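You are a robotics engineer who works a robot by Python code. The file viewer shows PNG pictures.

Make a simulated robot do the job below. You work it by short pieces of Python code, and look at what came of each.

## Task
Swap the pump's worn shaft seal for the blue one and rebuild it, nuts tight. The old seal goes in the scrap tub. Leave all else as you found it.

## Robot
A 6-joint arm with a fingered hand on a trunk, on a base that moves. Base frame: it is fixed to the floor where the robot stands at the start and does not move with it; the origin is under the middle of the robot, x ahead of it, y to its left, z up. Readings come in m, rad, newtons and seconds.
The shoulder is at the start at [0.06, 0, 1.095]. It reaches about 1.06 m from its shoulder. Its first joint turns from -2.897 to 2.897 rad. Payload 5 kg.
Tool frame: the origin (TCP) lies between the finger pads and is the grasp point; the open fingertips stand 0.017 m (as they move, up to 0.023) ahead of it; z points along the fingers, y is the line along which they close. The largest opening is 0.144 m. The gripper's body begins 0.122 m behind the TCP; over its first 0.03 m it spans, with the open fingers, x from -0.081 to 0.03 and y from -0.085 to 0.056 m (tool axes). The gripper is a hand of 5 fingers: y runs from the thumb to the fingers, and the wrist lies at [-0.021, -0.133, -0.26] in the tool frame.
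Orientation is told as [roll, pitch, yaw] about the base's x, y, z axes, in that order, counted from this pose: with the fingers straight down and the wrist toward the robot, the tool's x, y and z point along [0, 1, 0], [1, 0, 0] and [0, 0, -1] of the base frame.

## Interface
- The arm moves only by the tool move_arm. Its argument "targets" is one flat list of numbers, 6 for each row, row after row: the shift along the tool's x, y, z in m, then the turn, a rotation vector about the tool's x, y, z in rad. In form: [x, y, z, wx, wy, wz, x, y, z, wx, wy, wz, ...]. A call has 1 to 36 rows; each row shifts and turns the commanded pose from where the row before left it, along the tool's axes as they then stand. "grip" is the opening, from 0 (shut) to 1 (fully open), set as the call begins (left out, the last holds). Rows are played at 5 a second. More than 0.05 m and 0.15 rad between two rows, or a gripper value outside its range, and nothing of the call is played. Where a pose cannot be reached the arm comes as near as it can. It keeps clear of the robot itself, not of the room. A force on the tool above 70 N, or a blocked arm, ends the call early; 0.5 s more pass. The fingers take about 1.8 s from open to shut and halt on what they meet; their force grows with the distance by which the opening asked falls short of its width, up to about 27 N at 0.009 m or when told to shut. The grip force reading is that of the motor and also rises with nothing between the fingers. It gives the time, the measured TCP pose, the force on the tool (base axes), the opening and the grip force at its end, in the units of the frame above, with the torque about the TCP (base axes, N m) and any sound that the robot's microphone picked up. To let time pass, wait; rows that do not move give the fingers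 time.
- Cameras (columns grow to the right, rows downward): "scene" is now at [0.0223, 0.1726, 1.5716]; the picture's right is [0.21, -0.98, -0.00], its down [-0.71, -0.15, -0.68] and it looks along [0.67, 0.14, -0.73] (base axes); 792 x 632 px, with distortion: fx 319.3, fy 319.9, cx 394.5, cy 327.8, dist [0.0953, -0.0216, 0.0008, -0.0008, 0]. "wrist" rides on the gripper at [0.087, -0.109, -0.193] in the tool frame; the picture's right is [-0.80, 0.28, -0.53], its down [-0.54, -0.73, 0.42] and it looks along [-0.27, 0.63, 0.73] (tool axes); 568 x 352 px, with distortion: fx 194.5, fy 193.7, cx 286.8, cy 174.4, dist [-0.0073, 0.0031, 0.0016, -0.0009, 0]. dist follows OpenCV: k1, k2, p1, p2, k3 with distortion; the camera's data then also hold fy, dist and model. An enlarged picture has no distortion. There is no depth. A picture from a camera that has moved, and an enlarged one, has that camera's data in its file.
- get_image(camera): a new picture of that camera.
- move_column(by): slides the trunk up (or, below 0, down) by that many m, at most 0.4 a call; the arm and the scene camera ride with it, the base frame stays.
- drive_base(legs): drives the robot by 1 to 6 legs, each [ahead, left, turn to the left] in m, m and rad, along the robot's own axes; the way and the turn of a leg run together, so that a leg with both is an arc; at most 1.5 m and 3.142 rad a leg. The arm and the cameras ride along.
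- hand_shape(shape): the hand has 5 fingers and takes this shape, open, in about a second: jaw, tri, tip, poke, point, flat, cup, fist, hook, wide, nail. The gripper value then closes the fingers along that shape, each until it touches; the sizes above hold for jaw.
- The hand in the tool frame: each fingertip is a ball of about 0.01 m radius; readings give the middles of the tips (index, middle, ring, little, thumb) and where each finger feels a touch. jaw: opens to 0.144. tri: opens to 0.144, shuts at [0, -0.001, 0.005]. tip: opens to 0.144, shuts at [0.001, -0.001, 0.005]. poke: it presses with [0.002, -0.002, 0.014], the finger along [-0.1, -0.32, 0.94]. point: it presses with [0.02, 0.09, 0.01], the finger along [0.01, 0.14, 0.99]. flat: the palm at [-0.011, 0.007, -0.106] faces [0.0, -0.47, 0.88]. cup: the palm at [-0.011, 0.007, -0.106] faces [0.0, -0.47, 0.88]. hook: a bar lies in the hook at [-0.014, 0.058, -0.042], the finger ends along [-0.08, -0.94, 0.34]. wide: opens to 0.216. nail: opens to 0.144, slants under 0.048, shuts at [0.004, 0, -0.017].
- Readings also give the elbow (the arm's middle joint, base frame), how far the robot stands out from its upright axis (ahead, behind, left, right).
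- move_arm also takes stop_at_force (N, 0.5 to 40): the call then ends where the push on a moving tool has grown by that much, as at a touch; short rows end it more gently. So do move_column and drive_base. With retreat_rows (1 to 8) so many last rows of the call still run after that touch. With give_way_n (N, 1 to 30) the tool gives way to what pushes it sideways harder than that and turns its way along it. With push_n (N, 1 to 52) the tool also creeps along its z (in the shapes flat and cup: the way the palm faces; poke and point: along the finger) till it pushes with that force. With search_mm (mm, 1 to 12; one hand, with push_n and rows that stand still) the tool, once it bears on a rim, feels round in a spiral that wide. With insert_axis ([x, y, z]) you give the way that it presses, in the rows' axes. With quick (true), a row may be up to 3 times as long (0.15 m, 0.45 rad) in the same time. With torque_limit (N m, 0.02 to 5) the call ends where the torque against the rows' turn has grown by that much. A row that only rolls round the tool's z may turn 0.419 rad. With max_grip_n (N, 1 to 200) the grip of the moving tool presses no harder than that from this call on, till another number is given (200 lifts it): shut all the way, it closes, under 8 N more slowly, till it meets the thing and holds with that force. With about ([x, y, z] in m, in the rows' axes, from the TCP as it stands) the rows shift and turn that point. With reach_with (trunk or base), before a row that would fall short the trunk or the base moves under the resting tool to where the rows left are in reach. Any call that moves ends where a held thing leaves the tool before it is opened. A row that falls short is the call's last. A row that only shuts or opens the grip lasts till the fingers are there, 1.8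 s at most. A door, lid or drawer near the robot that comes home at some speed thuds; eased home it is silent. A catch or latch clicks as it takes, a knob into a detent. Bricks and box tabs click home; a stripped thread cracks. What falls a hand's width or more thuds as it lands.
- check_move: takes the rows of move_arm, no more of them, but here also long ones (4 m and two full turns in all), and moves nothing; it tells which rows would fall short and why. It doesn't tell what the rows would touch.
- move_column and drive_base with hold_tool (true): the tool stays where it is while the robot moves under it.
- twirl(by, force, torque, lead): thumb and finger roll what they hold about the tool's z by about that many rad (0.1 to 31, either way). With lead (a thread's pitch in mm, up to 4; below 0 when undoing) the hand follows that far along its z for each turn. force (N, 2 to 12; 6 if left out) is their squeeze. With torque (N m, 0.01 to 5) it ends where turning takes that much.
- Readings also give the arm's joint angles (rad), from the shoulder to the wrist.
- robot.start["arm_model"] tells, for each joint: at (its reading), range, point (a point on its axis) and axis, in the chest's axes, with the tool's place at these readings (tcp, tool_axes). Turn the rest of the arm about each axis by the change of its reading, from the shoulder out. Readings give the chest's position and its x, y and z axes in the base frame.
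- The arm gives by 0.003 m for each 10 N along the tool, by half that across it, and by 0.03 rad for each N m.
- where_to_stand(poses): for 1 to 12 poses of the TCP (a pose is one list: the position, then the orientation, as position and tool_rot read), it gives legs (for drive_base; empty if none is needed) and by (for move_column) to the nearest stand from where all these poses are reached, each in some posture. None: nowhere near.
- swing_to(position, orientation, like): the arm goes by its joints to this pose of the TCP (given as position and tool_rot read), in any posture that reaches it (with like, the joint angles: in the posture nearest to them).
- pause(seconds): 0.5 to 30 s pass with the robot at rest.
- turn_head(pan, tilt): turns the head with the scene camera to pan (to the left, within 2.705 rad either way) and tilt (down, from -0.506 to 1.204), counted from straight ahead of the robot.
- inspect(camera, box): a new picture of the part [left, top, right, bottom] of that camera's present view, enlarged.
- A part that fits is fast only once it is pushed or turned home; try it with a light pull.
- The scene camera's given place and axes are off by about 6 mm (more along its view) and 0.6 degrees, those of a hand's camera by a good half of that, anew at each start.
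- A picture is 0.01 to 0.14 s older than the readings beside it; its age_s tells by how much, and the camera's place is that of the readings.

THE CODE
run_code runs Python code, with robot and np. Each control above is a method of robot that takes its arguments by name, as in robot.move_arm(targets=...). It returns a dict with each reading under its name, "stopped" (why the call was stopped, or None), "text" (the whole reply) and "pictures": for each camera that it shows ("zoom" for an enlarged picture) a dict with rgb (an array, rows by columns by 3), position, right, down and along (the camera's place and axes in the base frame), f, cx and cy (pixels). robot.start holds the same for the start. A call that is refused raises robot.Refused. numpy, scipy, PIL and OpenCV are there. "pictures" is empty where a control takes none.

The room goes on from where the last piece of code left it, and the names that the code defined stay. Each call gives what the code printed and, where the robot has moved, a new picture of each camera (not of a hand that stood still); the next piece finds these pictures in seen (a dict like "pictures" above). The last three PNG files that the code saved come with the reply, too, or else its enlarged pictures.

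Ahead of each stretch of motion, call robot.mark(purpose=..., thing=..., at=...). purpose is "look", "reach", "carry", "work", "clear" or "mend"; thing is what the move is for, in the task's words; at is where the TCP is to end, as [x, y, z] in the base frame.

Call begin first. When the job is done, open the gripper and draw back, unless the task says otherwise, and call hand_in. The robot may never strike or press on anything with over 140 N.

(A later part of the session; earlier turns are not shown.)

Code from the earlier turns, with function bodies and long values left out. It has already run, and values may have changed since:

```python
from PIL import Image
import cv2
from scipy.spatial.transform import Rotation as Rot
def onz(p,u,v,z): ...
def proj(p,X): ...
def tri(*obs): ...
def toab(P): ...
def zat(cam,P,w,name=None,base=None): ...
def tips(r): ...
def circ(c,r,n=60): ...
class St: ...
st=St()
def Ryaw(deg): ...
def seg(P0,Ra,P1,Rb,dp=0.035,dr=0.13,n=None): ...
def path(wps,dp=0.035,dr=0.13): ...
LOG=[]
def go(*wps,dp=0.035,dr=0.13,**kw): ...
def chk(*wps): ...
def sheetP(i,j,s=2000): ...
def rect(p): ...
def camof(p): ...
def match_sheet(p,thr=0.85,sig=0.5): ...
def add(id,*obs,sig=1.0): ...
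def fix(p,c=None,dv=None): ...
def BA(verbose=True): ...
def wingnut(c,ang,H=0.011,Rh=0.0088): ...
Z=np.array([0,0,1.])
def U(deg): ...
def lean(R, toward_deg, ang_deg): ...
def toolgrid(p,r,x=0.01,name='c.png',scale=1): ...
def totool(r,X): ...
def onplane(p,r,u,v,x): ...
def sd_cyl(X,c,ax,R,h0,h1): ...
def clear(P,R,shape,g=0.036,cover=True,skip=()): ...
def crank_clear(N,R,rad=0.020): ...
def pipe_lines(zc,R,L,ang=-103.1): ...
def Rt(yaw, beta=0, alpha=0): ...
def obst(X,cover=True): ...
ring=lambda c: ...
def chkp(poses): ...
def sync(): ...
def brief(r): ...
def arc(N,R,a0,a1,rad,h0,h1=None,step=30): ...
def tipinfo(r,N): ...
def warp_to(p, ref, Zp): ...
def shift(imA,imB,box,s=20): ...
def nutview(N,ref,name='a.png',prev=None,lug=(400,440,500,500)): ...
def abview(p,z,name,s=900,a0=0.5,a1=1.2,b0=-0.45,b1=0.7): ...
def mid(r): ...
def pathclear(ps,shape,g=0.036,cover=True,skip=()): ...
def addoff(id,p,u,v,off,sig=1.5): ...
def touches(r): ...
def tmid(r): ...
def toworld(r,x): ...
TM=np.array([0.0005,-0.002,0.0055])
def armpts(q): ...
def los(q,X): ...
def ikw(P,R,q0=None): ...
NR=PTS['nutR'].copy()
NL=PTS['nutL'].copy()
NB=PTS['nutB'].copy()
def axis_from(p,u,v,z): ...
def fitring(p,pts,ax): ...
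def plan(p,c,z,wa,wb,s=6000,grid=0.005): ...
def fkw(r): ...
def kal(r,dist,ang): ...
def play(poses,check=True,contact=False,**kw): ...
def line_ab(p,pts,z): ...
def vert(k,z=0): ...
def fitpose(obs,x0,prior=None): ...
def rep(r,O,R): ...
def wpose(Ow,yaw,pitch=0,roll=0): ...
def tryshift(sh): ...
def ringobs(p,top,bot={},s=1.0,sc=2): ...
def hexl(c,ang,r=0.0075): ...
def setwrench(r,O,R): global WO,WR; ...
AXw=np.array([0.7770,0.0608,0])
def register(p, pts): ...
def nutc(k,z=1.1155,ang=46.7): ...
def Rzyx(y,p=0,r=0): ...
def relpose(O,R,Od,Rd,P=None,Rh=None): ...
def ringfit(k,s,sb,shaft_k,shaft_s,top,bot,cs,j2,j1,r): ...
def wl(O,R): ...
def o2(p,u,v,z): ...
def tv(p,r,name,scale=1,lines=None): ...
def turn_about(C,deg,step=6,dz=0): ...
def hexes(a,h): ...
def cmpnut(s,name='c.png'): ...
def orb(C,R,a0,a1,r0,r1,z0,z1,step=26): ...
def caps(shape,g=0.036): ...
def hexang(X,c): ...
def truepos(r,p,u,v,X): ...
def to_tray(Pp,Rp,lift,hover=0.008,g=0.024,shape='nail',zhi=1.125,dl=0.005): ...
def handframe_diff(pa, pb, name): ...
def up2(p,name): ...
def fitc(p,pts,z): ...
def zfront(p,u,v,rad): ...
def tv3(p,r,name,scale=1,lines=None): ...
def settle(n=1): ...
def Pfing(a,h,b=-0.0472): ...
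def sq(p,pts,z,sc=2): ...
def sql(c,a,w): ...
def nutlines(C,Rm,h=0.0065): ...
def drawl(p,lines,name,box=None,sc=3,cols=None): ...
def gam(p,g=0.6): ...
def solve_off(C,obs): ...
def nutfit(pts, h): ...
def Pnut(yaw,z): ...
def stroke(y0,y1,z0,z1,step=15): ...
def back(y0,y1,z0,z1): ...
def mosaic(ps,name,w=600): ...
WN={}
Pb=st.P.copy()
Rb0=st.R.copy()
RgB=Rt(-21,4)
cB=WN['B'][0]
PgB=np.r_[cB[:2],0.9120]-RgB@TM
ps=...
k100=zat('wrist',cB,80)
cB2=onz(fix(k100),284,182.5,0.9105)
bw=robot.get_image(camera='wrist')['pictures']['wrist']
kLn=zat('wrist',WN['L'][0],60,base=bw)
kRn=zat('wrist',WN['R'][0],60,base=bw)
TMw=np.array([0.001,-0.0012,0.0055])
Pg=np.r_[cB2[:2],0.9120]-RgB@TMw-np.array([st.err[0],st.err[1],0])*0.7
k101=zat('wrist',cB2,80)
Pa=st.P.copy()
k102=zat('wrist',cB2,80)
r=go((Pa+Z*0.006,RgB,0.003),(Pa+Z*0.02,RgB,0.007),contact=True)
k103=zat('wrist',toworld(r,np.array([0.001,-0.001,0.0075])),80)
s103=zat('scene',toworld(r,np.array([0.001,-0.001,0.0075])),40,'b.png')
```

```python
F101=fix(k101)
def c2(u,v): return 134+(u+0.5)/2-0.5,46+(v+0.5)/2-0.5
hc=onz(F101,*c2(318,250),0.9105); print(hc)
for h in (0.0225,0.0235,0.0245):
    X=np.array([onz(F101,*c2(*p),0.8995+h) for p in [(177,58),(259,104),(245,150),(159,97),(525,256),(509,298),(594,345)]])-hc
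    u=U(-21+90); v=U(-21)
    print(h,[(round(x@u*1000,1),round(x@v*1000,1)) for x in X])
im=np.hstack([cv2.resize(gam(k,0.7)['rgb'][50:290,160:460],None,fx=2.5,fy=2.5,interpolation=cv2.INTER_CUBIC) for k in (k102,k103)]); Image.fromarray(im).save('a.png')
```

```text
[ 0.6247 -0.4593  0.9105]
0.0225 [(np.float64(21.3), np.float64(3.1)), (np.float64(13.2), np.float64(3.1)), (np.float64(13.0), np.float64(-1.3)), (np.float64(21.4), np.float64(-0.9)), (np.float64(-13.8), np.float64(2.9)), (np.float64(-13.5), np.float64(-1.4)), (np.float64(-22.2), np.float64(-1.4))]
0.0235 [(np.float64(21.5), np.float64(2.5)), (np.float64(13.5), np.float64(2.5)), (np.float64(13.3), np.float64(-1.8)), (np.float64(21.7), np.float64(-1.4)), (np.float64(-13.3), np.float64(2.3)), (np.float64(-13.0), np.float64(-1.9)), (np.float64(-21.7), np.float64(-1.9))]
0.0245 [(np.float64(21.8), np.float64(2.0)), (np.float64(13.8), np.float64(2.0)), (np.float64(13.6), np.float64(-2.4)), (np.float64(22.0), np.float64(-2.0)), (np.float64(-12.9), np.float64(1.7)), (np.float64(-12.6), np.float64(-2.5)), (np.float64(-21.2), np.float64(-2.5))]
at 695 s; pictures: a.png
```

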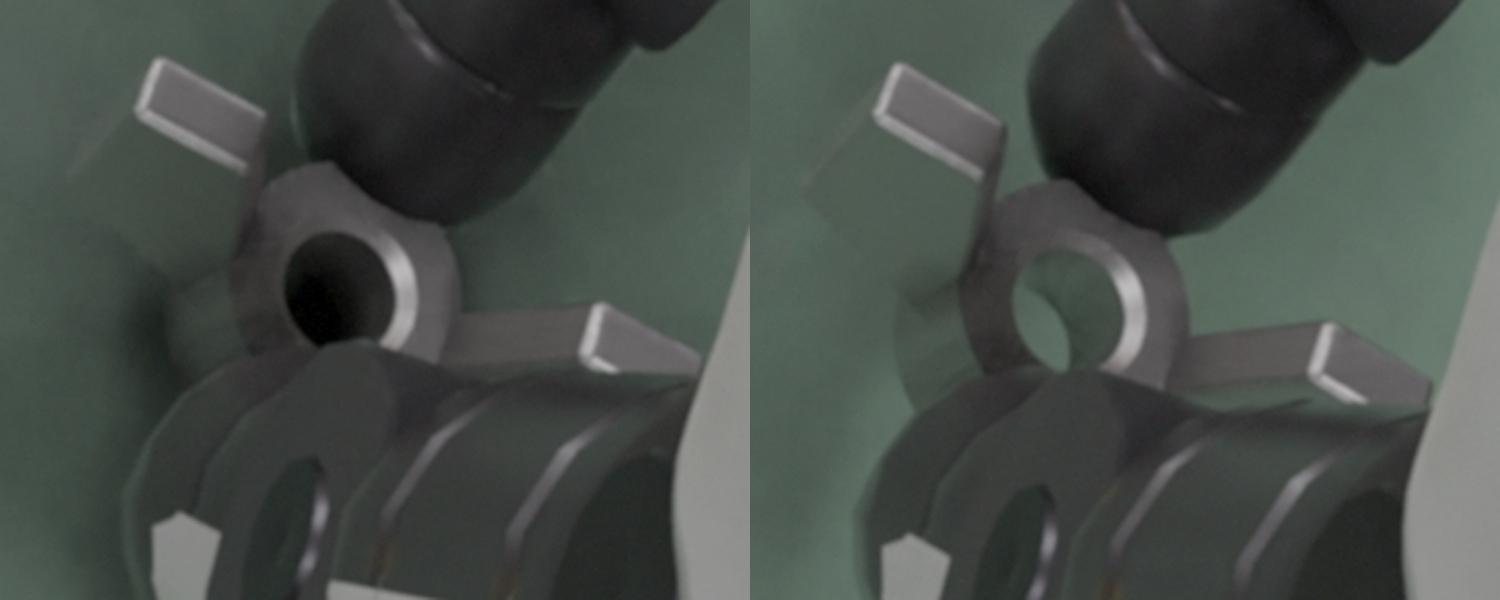

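```python
from scipy.optimize import least_squares
WM=np.array([[21.6,2.15,13],[13.3,2.15,13],[13.3,-2.15,13],[21.6,-2.15,13],[-13.3,2.15,13],[-13.3,-2.15,13],[-21.6,2.15,13],[-21.6,-2.15,13],[0,0,0]])/1000
def wn_pts(x,yaw,M):
    # x: hub-top centre (3), tilt about x-wing axis, about y, extra yaw ; returns world points
    B=np.c_[U(yaw+90),U(yaw),Z]
    Rr=Rot.from_rotvec(np.radians(x[3])*B[:,0]+np.radians(x[4])*B[:,1]+np.radians(x[5])*Z).as_matrix()
    return x[:3]+(Rr@B@np.atleast_2d(M).T).T
def wn_fit(p,pts,c0,yaw,sz=0.001):
    idx=[i for i,q in enumerate(pts) if q is not None]; uv=np.array([pts[i] for i in idx],float)
    def f(x): return np.r_[((proj(p,wn_pts(x,yaw,WM[idx]))-uv)/0.8).ravel(),(x[2]-c0[2])/sz,x[3:]/20]
    s=least_squares(f,np.r_[c0,0,0,0],x_scale=[.001]*3+[1]*3); 
    print('hub top',s.x[:3].round(4),'tilt',s.x[3:].round(1),'rms',np.sqrt((s.fun[:-4]**2).mean()).round(2)); return s.x
def c25(u,v): return 160+(u+0.5)/2.5-0.5,50+(v+0.5)/2.5-0.5
x2=wn_fit(fix(k102),[c25(160,57),c25(266,112),c25(246,172),c25(136,111),c25(603,303),c25(580,358),c25(702,360),None,c25(347,290)],cB2,-21)
x3=wn_fit(fix(k103),[c25(149,62),c25(255,123),c25(232,182),c25(124,116),c25(582,322),c25(557,375),c25(682,384),None,c25(327,305)],toworld(r,np.array([0.001,-0.001,0.0075])),-21)
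print(totool(LOG[-2],x2[:3]),totool(r,x3[:3]))
def wn_lines(x,yaw):
    th=np.linspace(0,2*np.pi,33); cir=lambda R_,z: np.c_[R_*np.cos(th),R_*np.sin(th),z+0*th]
    L=[cir(0.0088,0),cir(0.0088,-0.011),cir(0.0042,-0.001),cir(0.0042,-0.010),WM[[0,1,2,3,0]],WM[[4,5,7,6,4]]]
    return [wn_pts(x,yaw,m) for m in L]
drawl(gam(fix(k103),0.7),wn_lines(x3,-21),'a.png',(160,50,460,290),sc=2)
drawl(gam(fix(s103),0.7),wn_lines(x3,-21),'b.png',(270,200,520,400),sc=2)
```

```text
hub top [ 0.6259 -0.4598  0.9096] tilt [-2.9 -1.9 -1. ] rms 0.73
hub top [ 0.6256 -0.4609  0.9306] tilt [-2.5 -1.1 -2.4] rms 0.9
[0.0014 0.0001 0.0083] [0.0013 0.0003 0.0087]
at 695 s; pictures: a.png, b.png
```

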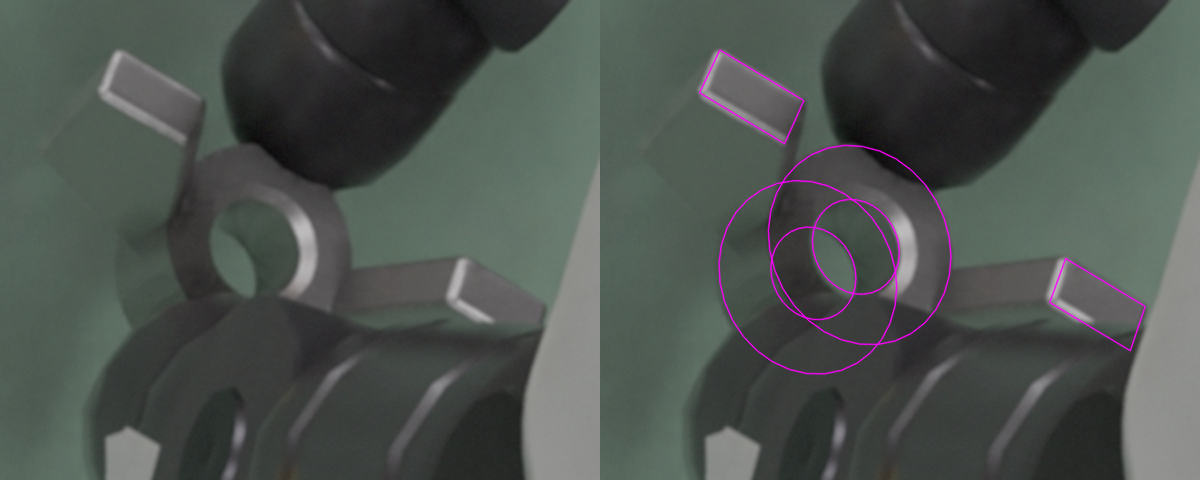

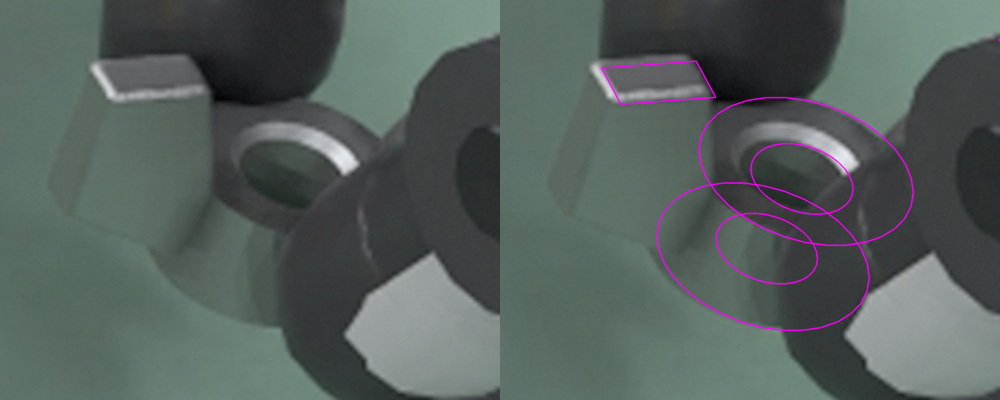

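```python
hT=np.array([0.0013,0.0001,0.0085]); RsB=Rt(55,4)
def Pw(N,R,ztop): return np.r_[N[:2],ztop]-R@hT
PhB=Pw(NB,RsB,1.089)-np.array([0.001,-0.001,0.0015])
robot.mark(purpose='carry',thing='first wing nut onto the far stud',at=[float(x) for x in Pw(NB,RsB,1.074)])
ps=path([(st.P+np.array([0.01,0.02,0.07]),Rt(-16,4),0.03),(np.array([0.76,-0.25,1.14]),Rt(20,4),0.04),(np.array([0.865,-0.06,1.17]),Rt(46,4),0.04),(PhB+np.array([0.004,-0.01,0.055]),RsB,0.03),(PhB+Z*0.015,RsB,0.015),(PhB,RsB,0.005)])
print(len(ps),[clear(P,R,'tip',0.018) for P,R in ps[8:]])
```

```text
25 [(0.202, 'sheet'), (0.1886, 'plate'), (0.1615, 'pipe'), (0.1337, 'pipe'), (0.11, 'pipe'), (0.0945, 'pipe'), (0.0847, 'pipe'), (0.0776, 'cover'), (0.0609, 'cover'), (0.046, 'cover'), (0.0346, 'cover'), (0.0287, 'cover'), (0.0255, 'cover'), (0.0227, 'cover'), (0.0219, 'cover'), (0.0218, 'cover'), (0.0211, 'cover')]
at 695 s; pictures: none, as the robot has not moved
```

```python
r=play(ps,contact=True); brief(r); print(st.err)
Hc=toworld(r,hT)
k104=zat('wrist',Hc-Z*0.008,80)
def lug_lines(N):
    e=(N-AXw)*np.array([1,1,0]); e/=np.linalg.norm(e); t=np.cross(Z,e); c=np.r_[N[:2],1.0576]
    return [[c-0.03*e+0.013*t,c+0.0135*e+0.013*t,c+0.0135*e-0.013*t,c-0.03*e-0.013*t],circ(c,0.005),circ(c,0.004),circ(np.r_[N[:2],1.071],0.0032),circ(np.r_[N[:2],1.070],0.004)]
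drawl(gam(fix(k104),0.7),wn_lines(np.r_[Hc,0,0,0],55)+lug_lines(NB),'a.png',(134,16,434,306),sc=2.5)
```

```text
t 697.2 P [0.6896, -0.3599, 1.0669] rot [ 3.6 -0.2 -0.1] F [-0.3, 0.5, 0.3] T [0.0, 0.02, 0.01] gap 0.0 gf 2.0 stop stopped in row 8: the held thing left the tool; the commanded pose is now the measured one ['heard: thud', 'stopped in row 8: the held thing left the tool; the commanded pose is now the measured one']
[ 0.0011 -0.0022  0.0013]
at 698 s; pictures: scene, wrist, a.png
```

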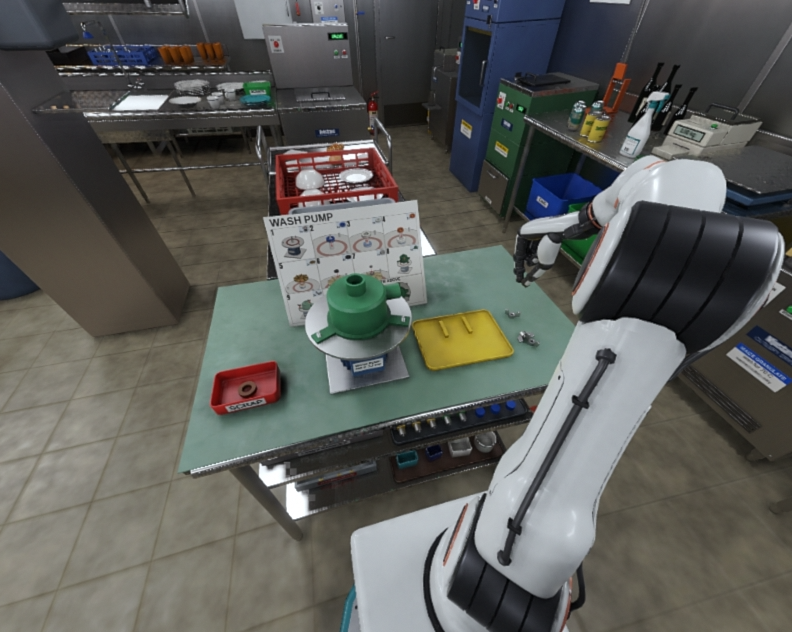

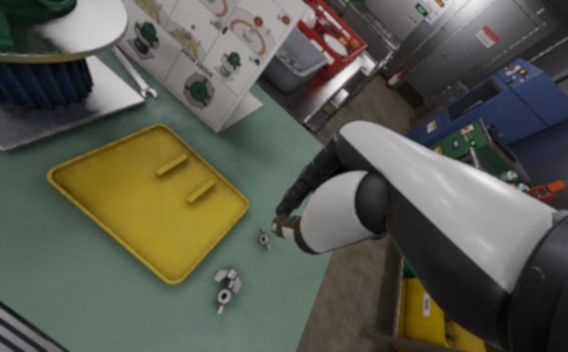

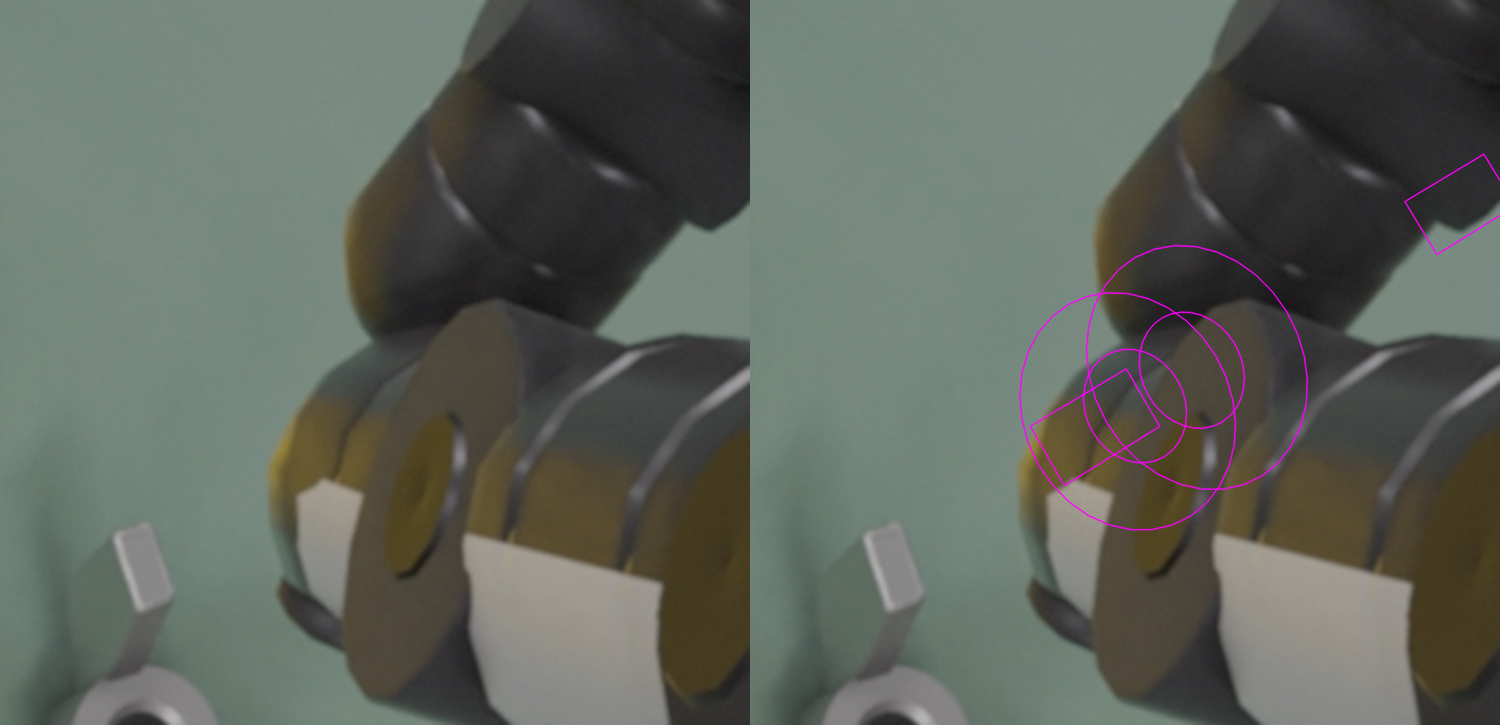

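```python
cX=np.array([0.615,-0.35,0.908])
k105=zat('wrist',cX,90,'a.png'); s105=zat('scene',cX,44,'b.png')
print(st.P,st.r['fingertips'])
```

```text
[ 0.6896 -0.3599  1.0669] [[0.0023, 0.009, 0.006], [-0.0136, -0.0049, -0.0667], [-0.0345, -0.01, -0.0794], [-0.0527, -0.0127, -0.0878], [0.0, -0.0108, 0.0038]]
at 698 s; pictures: a.png, b.png
```

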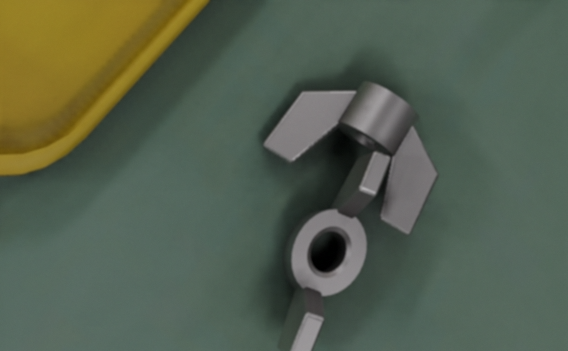

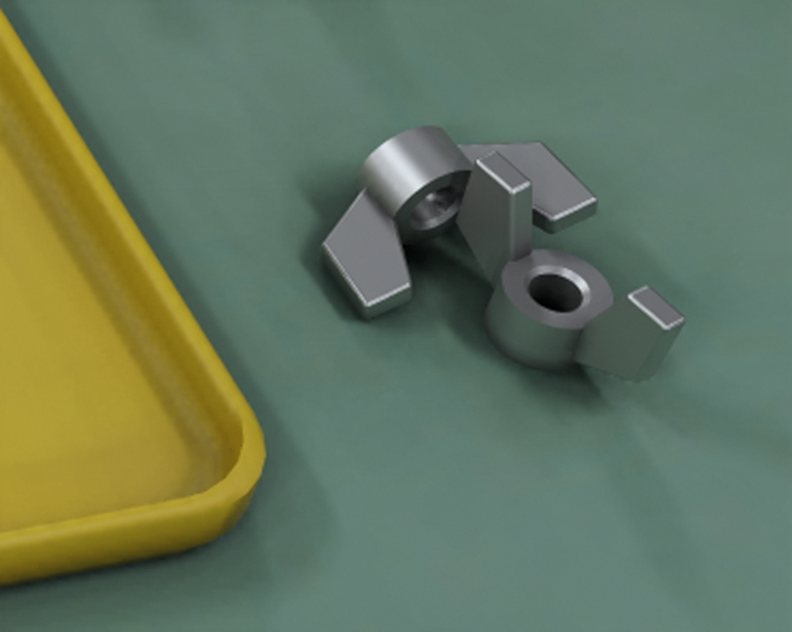

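```python
Fw,Fs=fix(k105),fix(s105)
PT={}
for nm,w,s in (('Lo',(264,146),(366,307)),('Li',(289,161),(409,286)),('Lw',(303,91),(322,245)),('La',(355,91),(365,188)),('Ro',(408,233),(596,199)),('Ri',(381,219),(553,219)),('Rw',(437,174),(542,143)),('hubR',(328,252),(557,289)),('wfar',(375,174),(503,171)),('wnear',(305,340),(657,307))):
    X,e=tri((Fw,*w),(Fs,*s)); PT[nm]=X; print(nm,X,e,np.round(toab(X),4))
print('tips',np.linalg.norm(PT['Lo']-PT['Ro']),'widest',np.linalg.norm(PT['Lw']-PT['Rw']))
u=PT['Rw']-PT['Lw']+PT['Ro']-PT['Lo']; u/=np.linalg.norm(u); ax=(PT['Lo']+PT['Ro'])/2-(PT['Lw']+PT['Rw'])/2
print('wing dir',np.degrees(np.arctan2(u[1],u[0])),u,'axis',ax,np.degrees(np.arctan2(ax[1],ax[0])),np.degrees(np.arcsin(ax[2]/np.linalg.norm(ax))))
for nm,k,p in (('L',kLn,(288,187)),('R',kRn,(290,188))): print(nm,onz(fix(k),*p,0.9105))
```

```text
Lo [ 0.6193 -0.3412  0.9032] [0.0006, 0.0006] [ 0.6805 -0.192 ]
Li [ 0.618  -0.3482  0.9063] [0.0004, 0.0004] [ 0.6808 -0.1991]
Lw [ 0.6337 -0.3442  0.9033] [0.0004, 0.0004] [ 0.6952 -0.1916]
La [ 0.6378 -0.356   0.9079] [0.0003, 0.0003] [ 0.7019 -0.2022]
Ro [ 0.6128 -0.3815  0.916 ] [0.0003, 0.0003] [ 0.6833 -0.2327]
Ri [ 0.6138 -0.3741  0.9137] [0.0007, 0.0007] [ 0.6826 -0.2252]
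Rw [ 0.627  -0.383   0.9159] [0.0003, 0.0003] [ 0.6975 -0.2309]
hubR [ 0.6033 -0.3658  0.9107] [0.0004, 0.0004] [ 0.6705 -0.2195]
wfar [ 0.6209 -0.3659  0.9231] [0.0006, 0.0006] [ 0.6877 -0.2157]
wnear [ 0.5857 -0.3659  0.9237] [0.0006, 0.0006] [ 0.6534 -0.2236]
tips 0.042780603081303104 widest 0.04134114173556413
wing dir -99.47406796011877 [-0.1569 -0.9403  0.3019] axis [-0.0143  0.0023  0.    ] 171.05823840968822 0.0
L [ 0.7091 -0.3919  0.9105]
R [ 0.6043 -0.3655  0.9105]
at 698 s; pictures: none, as the robot has not moved
```

```python
BM=np.array([0.0011,-0.001,0.005])    # middle of the two pads in the tool
def Rwing(yw): return Rt(yw-6,0,5.5)  # yw: direction of the wing's normal; hub lies toward U(yw+90)
def Pwing(c,yw,r_=0.016,h=0.005): return np.array(c)-r_*U(yw+90)+Z*h-Rwing(yw)@BM
for N,nm,ys in ((NR,'R',range(-100,-19,10)),(NL,'L',range(-170,-99,10)),(NB,'B',range(20,101,10))):
    print(nm,[(y,clear(Pwing(np.r_[N[:2],1.074],y),Rwing(y),'tip',0.024)) for y in ys])
cR=np.array([0.604,-0.3657,0.9105]); ywR=-90
PgR=Pwing(cR,ywR); print(PgR,Rwing(ywR)@np.array([0.0023,0.0198,0.0022]))
robot.mark(purpose='reach',thing='wing nut, by one wing',at=[float(x) for x in PgR])
ps=path([(PgR+np.array([0.015,0,0.085]),Rt(-85,0,5.5),0.03),(PgR+Z*0.04,Rwing(ywR),0.02),(PgR+Z*0.026,Rwing(ywR),0.007)])
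r=play(ps,grip=0.024/0.144,contact=True); brief(r); print(st.err,r['fingertips'])
k106=zat('wrist',cR,90)
drawl(gam(fix(k106),0.7),wn_lines(np.r_[cR,0,0,0],ywR),'a.png',(134,46,434,306),sc=2.5)
```

```text
R [(-100, (-0.0067, 'cover')), (-90, (0.0004, 'cover')), (-80, (0.0092, 'cover')), (-70, (0.0174, 'plate')), (-60, (0.0174, 'plate')), (-50, (0.0174, 'plate')), (-40, (0.0174, 'plate')), (-30, (0.0143, 'pipe')), (-20, (0.0088, 'pipe'))]
L [(-170, (0.0174, 'plate')), (-160, (0.0174, 'plate')), (-150, (0.0175, 'plate')), (-140, (0.0176, 'plate')), (-130, (0.0178, 'plate')), (-120, (0.0169, 'cover')), (-110, (0.0109, 'cover')), (-100, (0.0053, 'cover'))]
B [(20, (-0.003, 'cover')), (30, (0.0052, 'cover')), (40, (0.0143, 'cover')), (50, (0.0174, 'plate')), (60, (0.0174, 'plate')), (70, (0.0174, 'plate')), (80, (0.0174, 'plate')), (90, (0.0175, 'plate')), (100, (0.0176, 'plate'))]
[ 0.5869 -0.3661  0.9206] [ 0.0002 -0.0201 -0.0003]
t 702.1 P [0.586, -0.3663, 0.9461] rot [ -0.1  -5.6 -96.4] F [0.2, 0.3, 0.1] T [-0.02, -0.03, 0.01] gap 0.0236 gf 0.0 stop None []
[-0.0009 -0.0002 -0.0005] [[0.0004, 0.0208, 0.0051], [-0.0136, -0.0049, -0.0667], [-0.0351, -0.0104, -0.0778], [-0.0515, -0.0118, -0.0868], [0.0005, -0.0222, 0.0047]]
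at 702 s; pictures: scene, wrist, a.png
```

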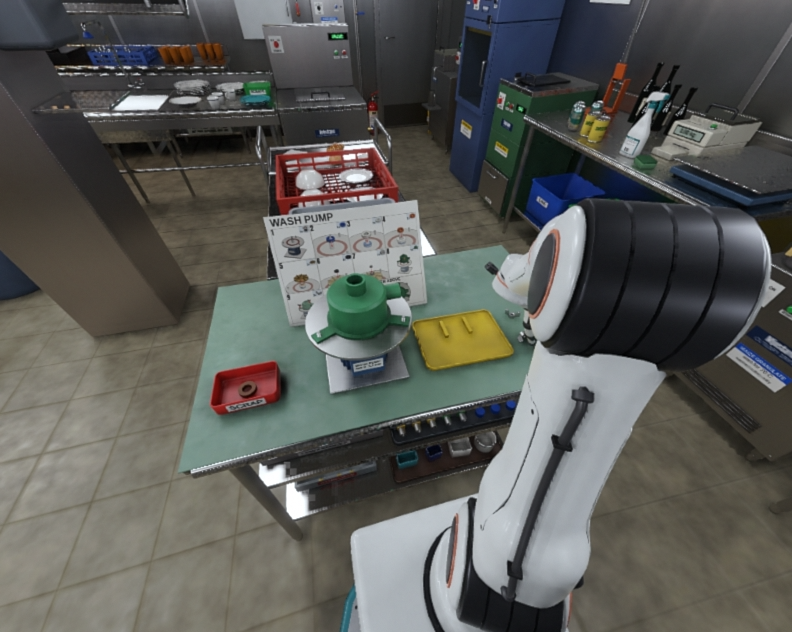

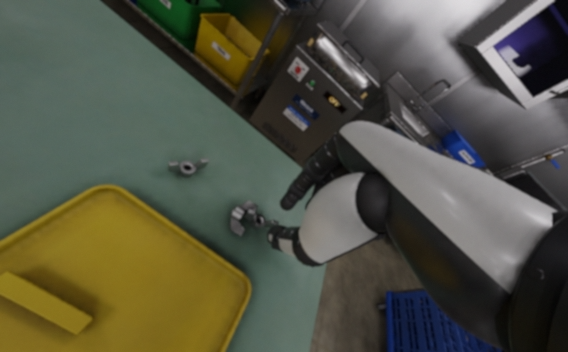

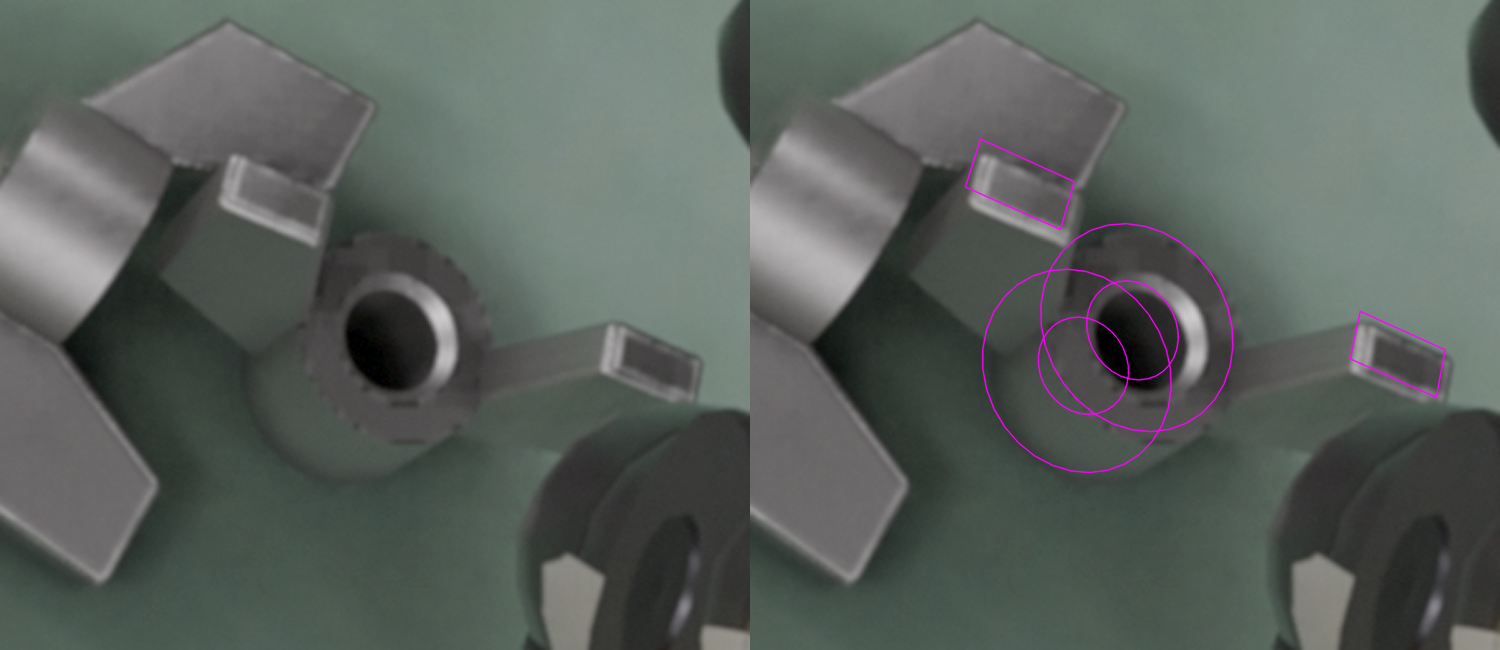

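```python
def c3(u,v,sc=2.5,o=(134,46)): return o[0]+(u+0.5)/sc-0.5,o[1]+(v+0.5)/sc-0.5
xR=wn_fit(fix(k106),[c3(233,154),c3(333,196),c3(319,246),c3(218,200),c3(613,322),c3(601,370),c3(702,360),None,c3(399,337)],cR,ywR,sz=0.0002)
def Rwing(yw): return Rt(yw-3.5,0,4.5)
ywR=-90+xR[5]; cR2=xR[:3]
PgR=Pwing(cR2,ywR)-np.array([st.err[0],st.err[1],0])*0.5; RgR=Rwing(ywR)
r=go((PgR+Z*0.006,RgR,0.007),(PgR,RgR,0.003),contact=True); brief(r); print(st.err,totool(r,cR2))
r=play([(st.P,st.R)]*6,grip=0,max_grip_n=10,contact=True); brief(r); print(r['fingertips'])
k107=zat('wrist',cR2,80)
Pa=st.P.copy()
r=go((Pa+Z*0.006,RgR,0.003),(Pa+Z*0.024,RgR,0.006),contact=True); brief(r); print(r['fingertips'])
k108=zat('wrist',cR2+Z*0.024,80)
im=np.hstack([cv2.resize(gam(k,0.7)['rgb'][46:306,134:434],None,fx=2.5,fy=2.5,interpolation=cv2.INTER_CUBIC) for k in (k107,k108)]); Image.fromarray(im).save('a.png')
```

```text
hub top [ 0.6031 -0.3651  0.9104] tilt [-1.1 -0.2  0.3] rms 1.26
t 703.6 P [0.586, -0.3649, 0.9197] rot [  0.2  -4.4 -93.6] F [0.1, -0.2, -0.3] T [0.0, -0.03, -0.01] gap 0.0236 gf 0.0 stop None []
[-0.0004  0.0008 -0.0008] [ 0.0171 -0.0016  0.0092]
t 705.9 P [0.5859, -0.3649, 0.9195] rot [  0.2  -4.4 -93.6] F [0.0, -0.3, 0.4] T [-0.03, 0.01, -0.02] gap 0.0014 gf 10.5 stop None ['mean force: [0.11, 0.06, 0.15]', 'touch: [[0.0016, 0.0022, 0.0046], -, -, -, [0.0014, -0.0027, 0.0042]]']
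[[0.0013, 0.01, 0.0055], [-0.0129, -0.0044, -0.0818], [-0.0364, -0.0077, -0.0921], [-0.0523, -0.008, -0.0997], [0.0, -0.0105, 0.0043]]
t 707.8 P [0.5862, -0.3651, 0.9424] rot [  0.2  -4.4 -93.6] F [0.8, -1.0, -0.4] T [-0.01, 0.04, 0.02] gap 0.0014 gf 10.1 stop None ['touch: [[0.0023, 0.0021, 0.0051], -, -, -, [0.001, -0.0026, 0.0043]]']
[[0.0013, 0.01, 0.0055], [-0.0112, -0.004, -0.0833], [-0.0354, -0.007, -0.0931], [-0.0526, -0.0067, -0.1], [0.0, -0.0105, 0.0043]]
at 708 s; pictures: scene, wrist, a.png
```

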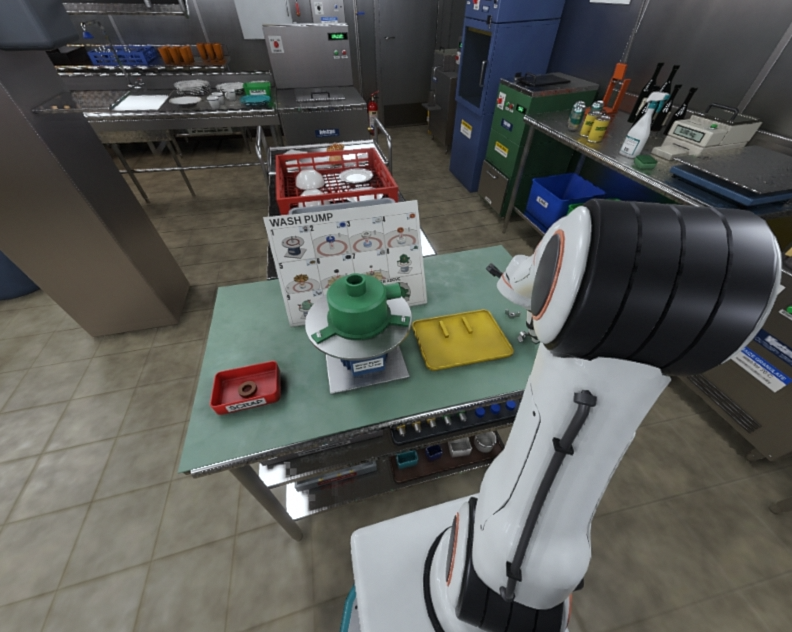

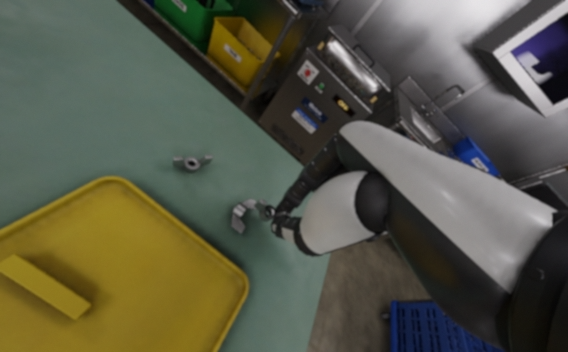

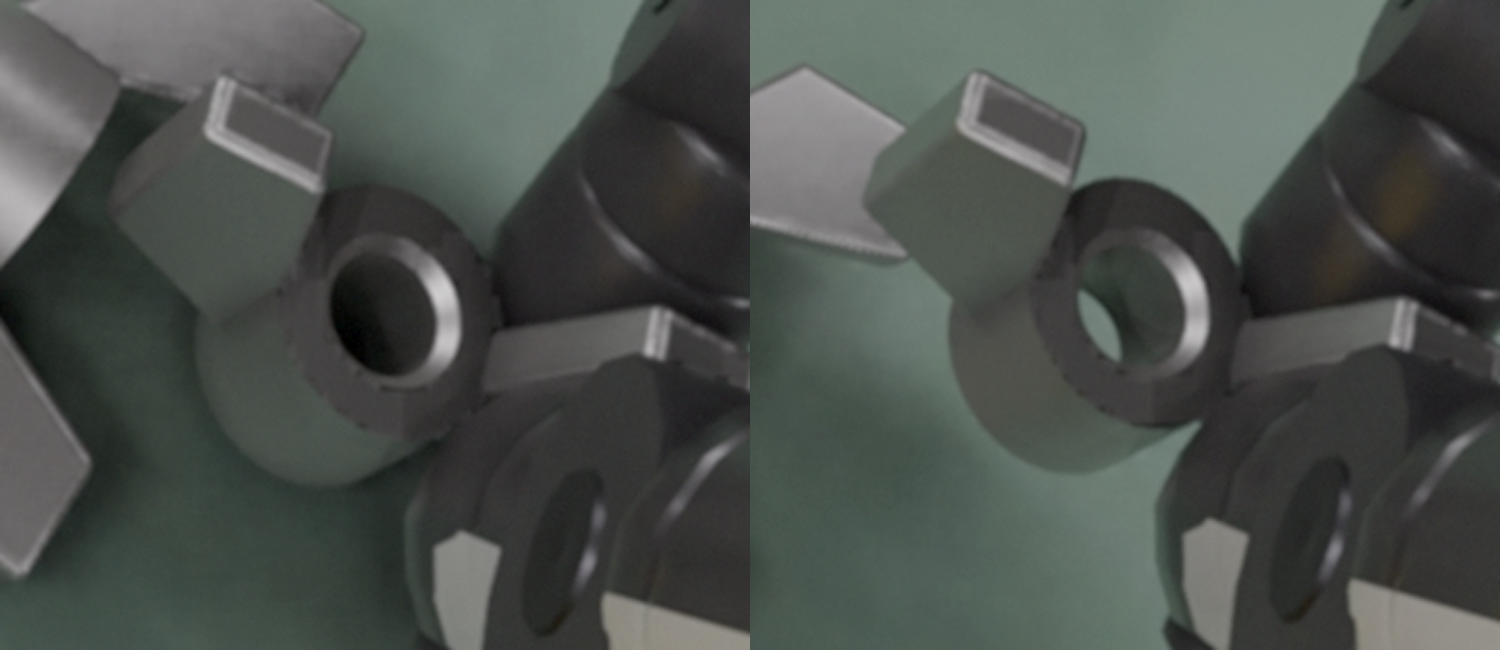

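```python
WM=np.array([[21.6,2.15,13],[13.3,2.15,13],[13.3,-2.15,13],[21.6,-2.15,13],[-13.3,2.15,13],[-13.3,-2.15,13],[-21.6,2.15,13],[-21.6,-2.15,13],[0,0,0],[21.6,-2.15,-1.4]])/1000
xa=wn_fit(fix(k107),[c3(222,73),c3(334,132),c3(322,194),c3(203,133),c3(657,305),c3(644,358),None,None,c3(391,311),c3(108,208)],cR2,-90,sz=0.0003)
r_a=LOG[-2]; hTa=totool(r_a,xa[:3]); print(hTa)
xb=wn_fit(fix(k108),[c3(972-750,68),c3(1087-750,125),c3(1072-750,187),c3(955-750,127),c3(1403-750,297),c3(1388-750,350),None,None,c3(1141-750,302),c3(862-750,203)],toworld(r,hTa),-90,sz=0.0005)
print(totool(r,xb[:3]))
drawl(gam(fix(k108),0.7),wn_lines(xb,-90),'a.png',(134,46,434,306),sc=2.5)
mouthT=totool(r,wn_pts(xb,-90,np.array([0,0,-0.011]))[0]); print('mouth in tool',mouthT)
ywS=-64; RsR=Rwing(ywS)
def Pm_(N,R,zb): return np.r_[N[:2],zb]-R@mouthT
PhR=Pm_(NR,RsR,1.077)
ps=path([(st.P+np.array([0.004,0.012,0.06]),Rwing(-87),0.025),(np.array([0.62,-0.22,1.10]),Rwing(-76),0.035),(PhR+np.array([-0.015,-0.04,0.035]),RsR,0.035),(PhR+Z*0.014,RsR,0.018),(PhR,RsR,0.005)])
print(len(ps),pathclear(ps[3:],'tip',0.004),chkp(ps))
```

```text
hub top [ 0.6038 -0.3664  0.91  ] tilt [-1.6  2.7  2.3] rms 1.75
[ 0.018  -0.0004  0.0096]
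hub top [ 0.603  -0.3683  0.9325] tilt [-1.4  1.8  1.6] rms 1.64
[0.0169 0.0014 0.0101]
mouth in tool [0.0173 0.0008 0.0211]
19 (0.0292, 'cover') every row is in reach
at 708 s; pictures: scene, wrist, a.png
```

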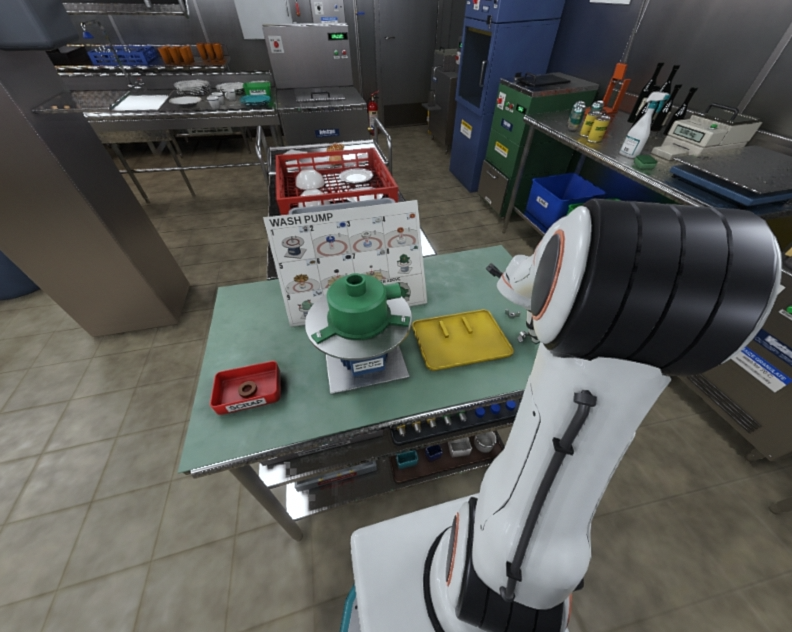

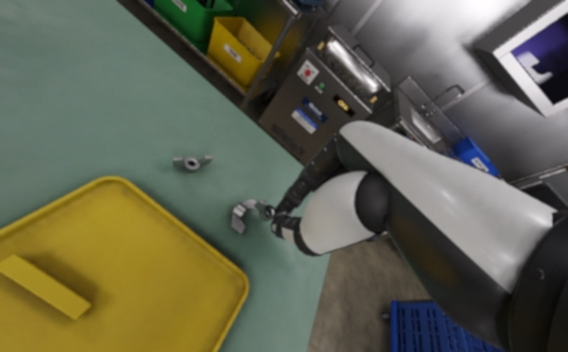

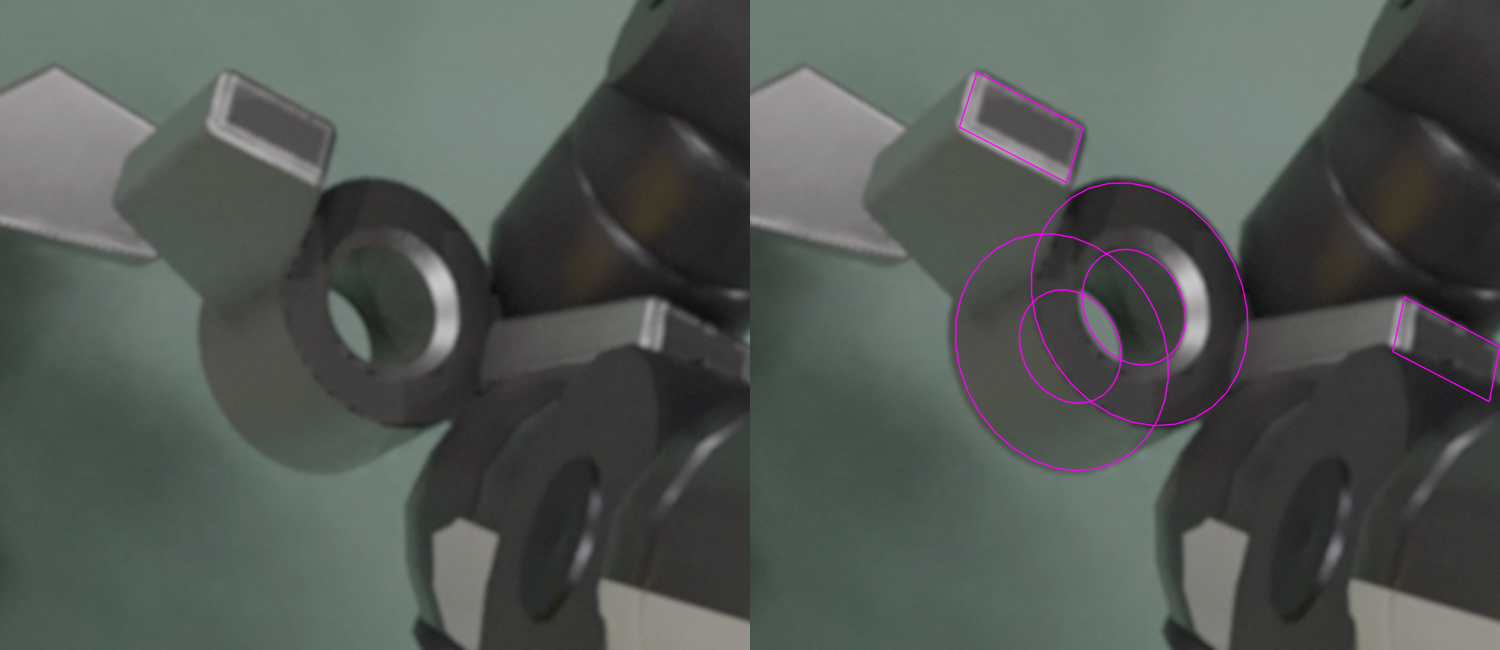

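```python
robot.mark(purpose='carry',thing='wing nut onto the right stud',at=[float(x) for x in Pm_(NR,RsR,1.064)])
r=play(ps,contact=True); brief(r); print(st.err)
g=robot.get_image(camera='wrist'); print([k for k in g.keys()], g.get('position'))
Mc=toworld(r,mouthT)
k109=zat('wrist',Mc+Z*0.002,90)
s109=zat('scene',Mc+Z*0.002,26)
x0=np.r_[Mc+Z*0.011,0,0,1.6]
drawl(gam(fix(k109),0.7),wn_lines(x0,ywS)+lug_lines(NR),'a.png',(134,46,434,306),sc=2.5)
drawl(gam(fix(s109),0.7),wn_lines(x0,ywS)+lug_lines(NR),'b.png',(200,100,600,500),sc=1.8)
```

```text
t 712.8 P [0.6938, -0.0249, 1.0977] rot [  0.1  -4.5 -68. ] F [-0.1, 0.3, 0.8] T [-0.05, -0.01, 0.0] gap 0.001 gf 10.0 stop None ['touch: [[0.002, 0.0023, 0.0045], -, -, -, [0.001, -0.0031, 0.0036]]']
[-0.0007  0.0014 -0.0003]
['stopped', 'text', 'taken', 'pictures'] None
at 713 s; pictures: scene, wrist, a.png, b.png
```

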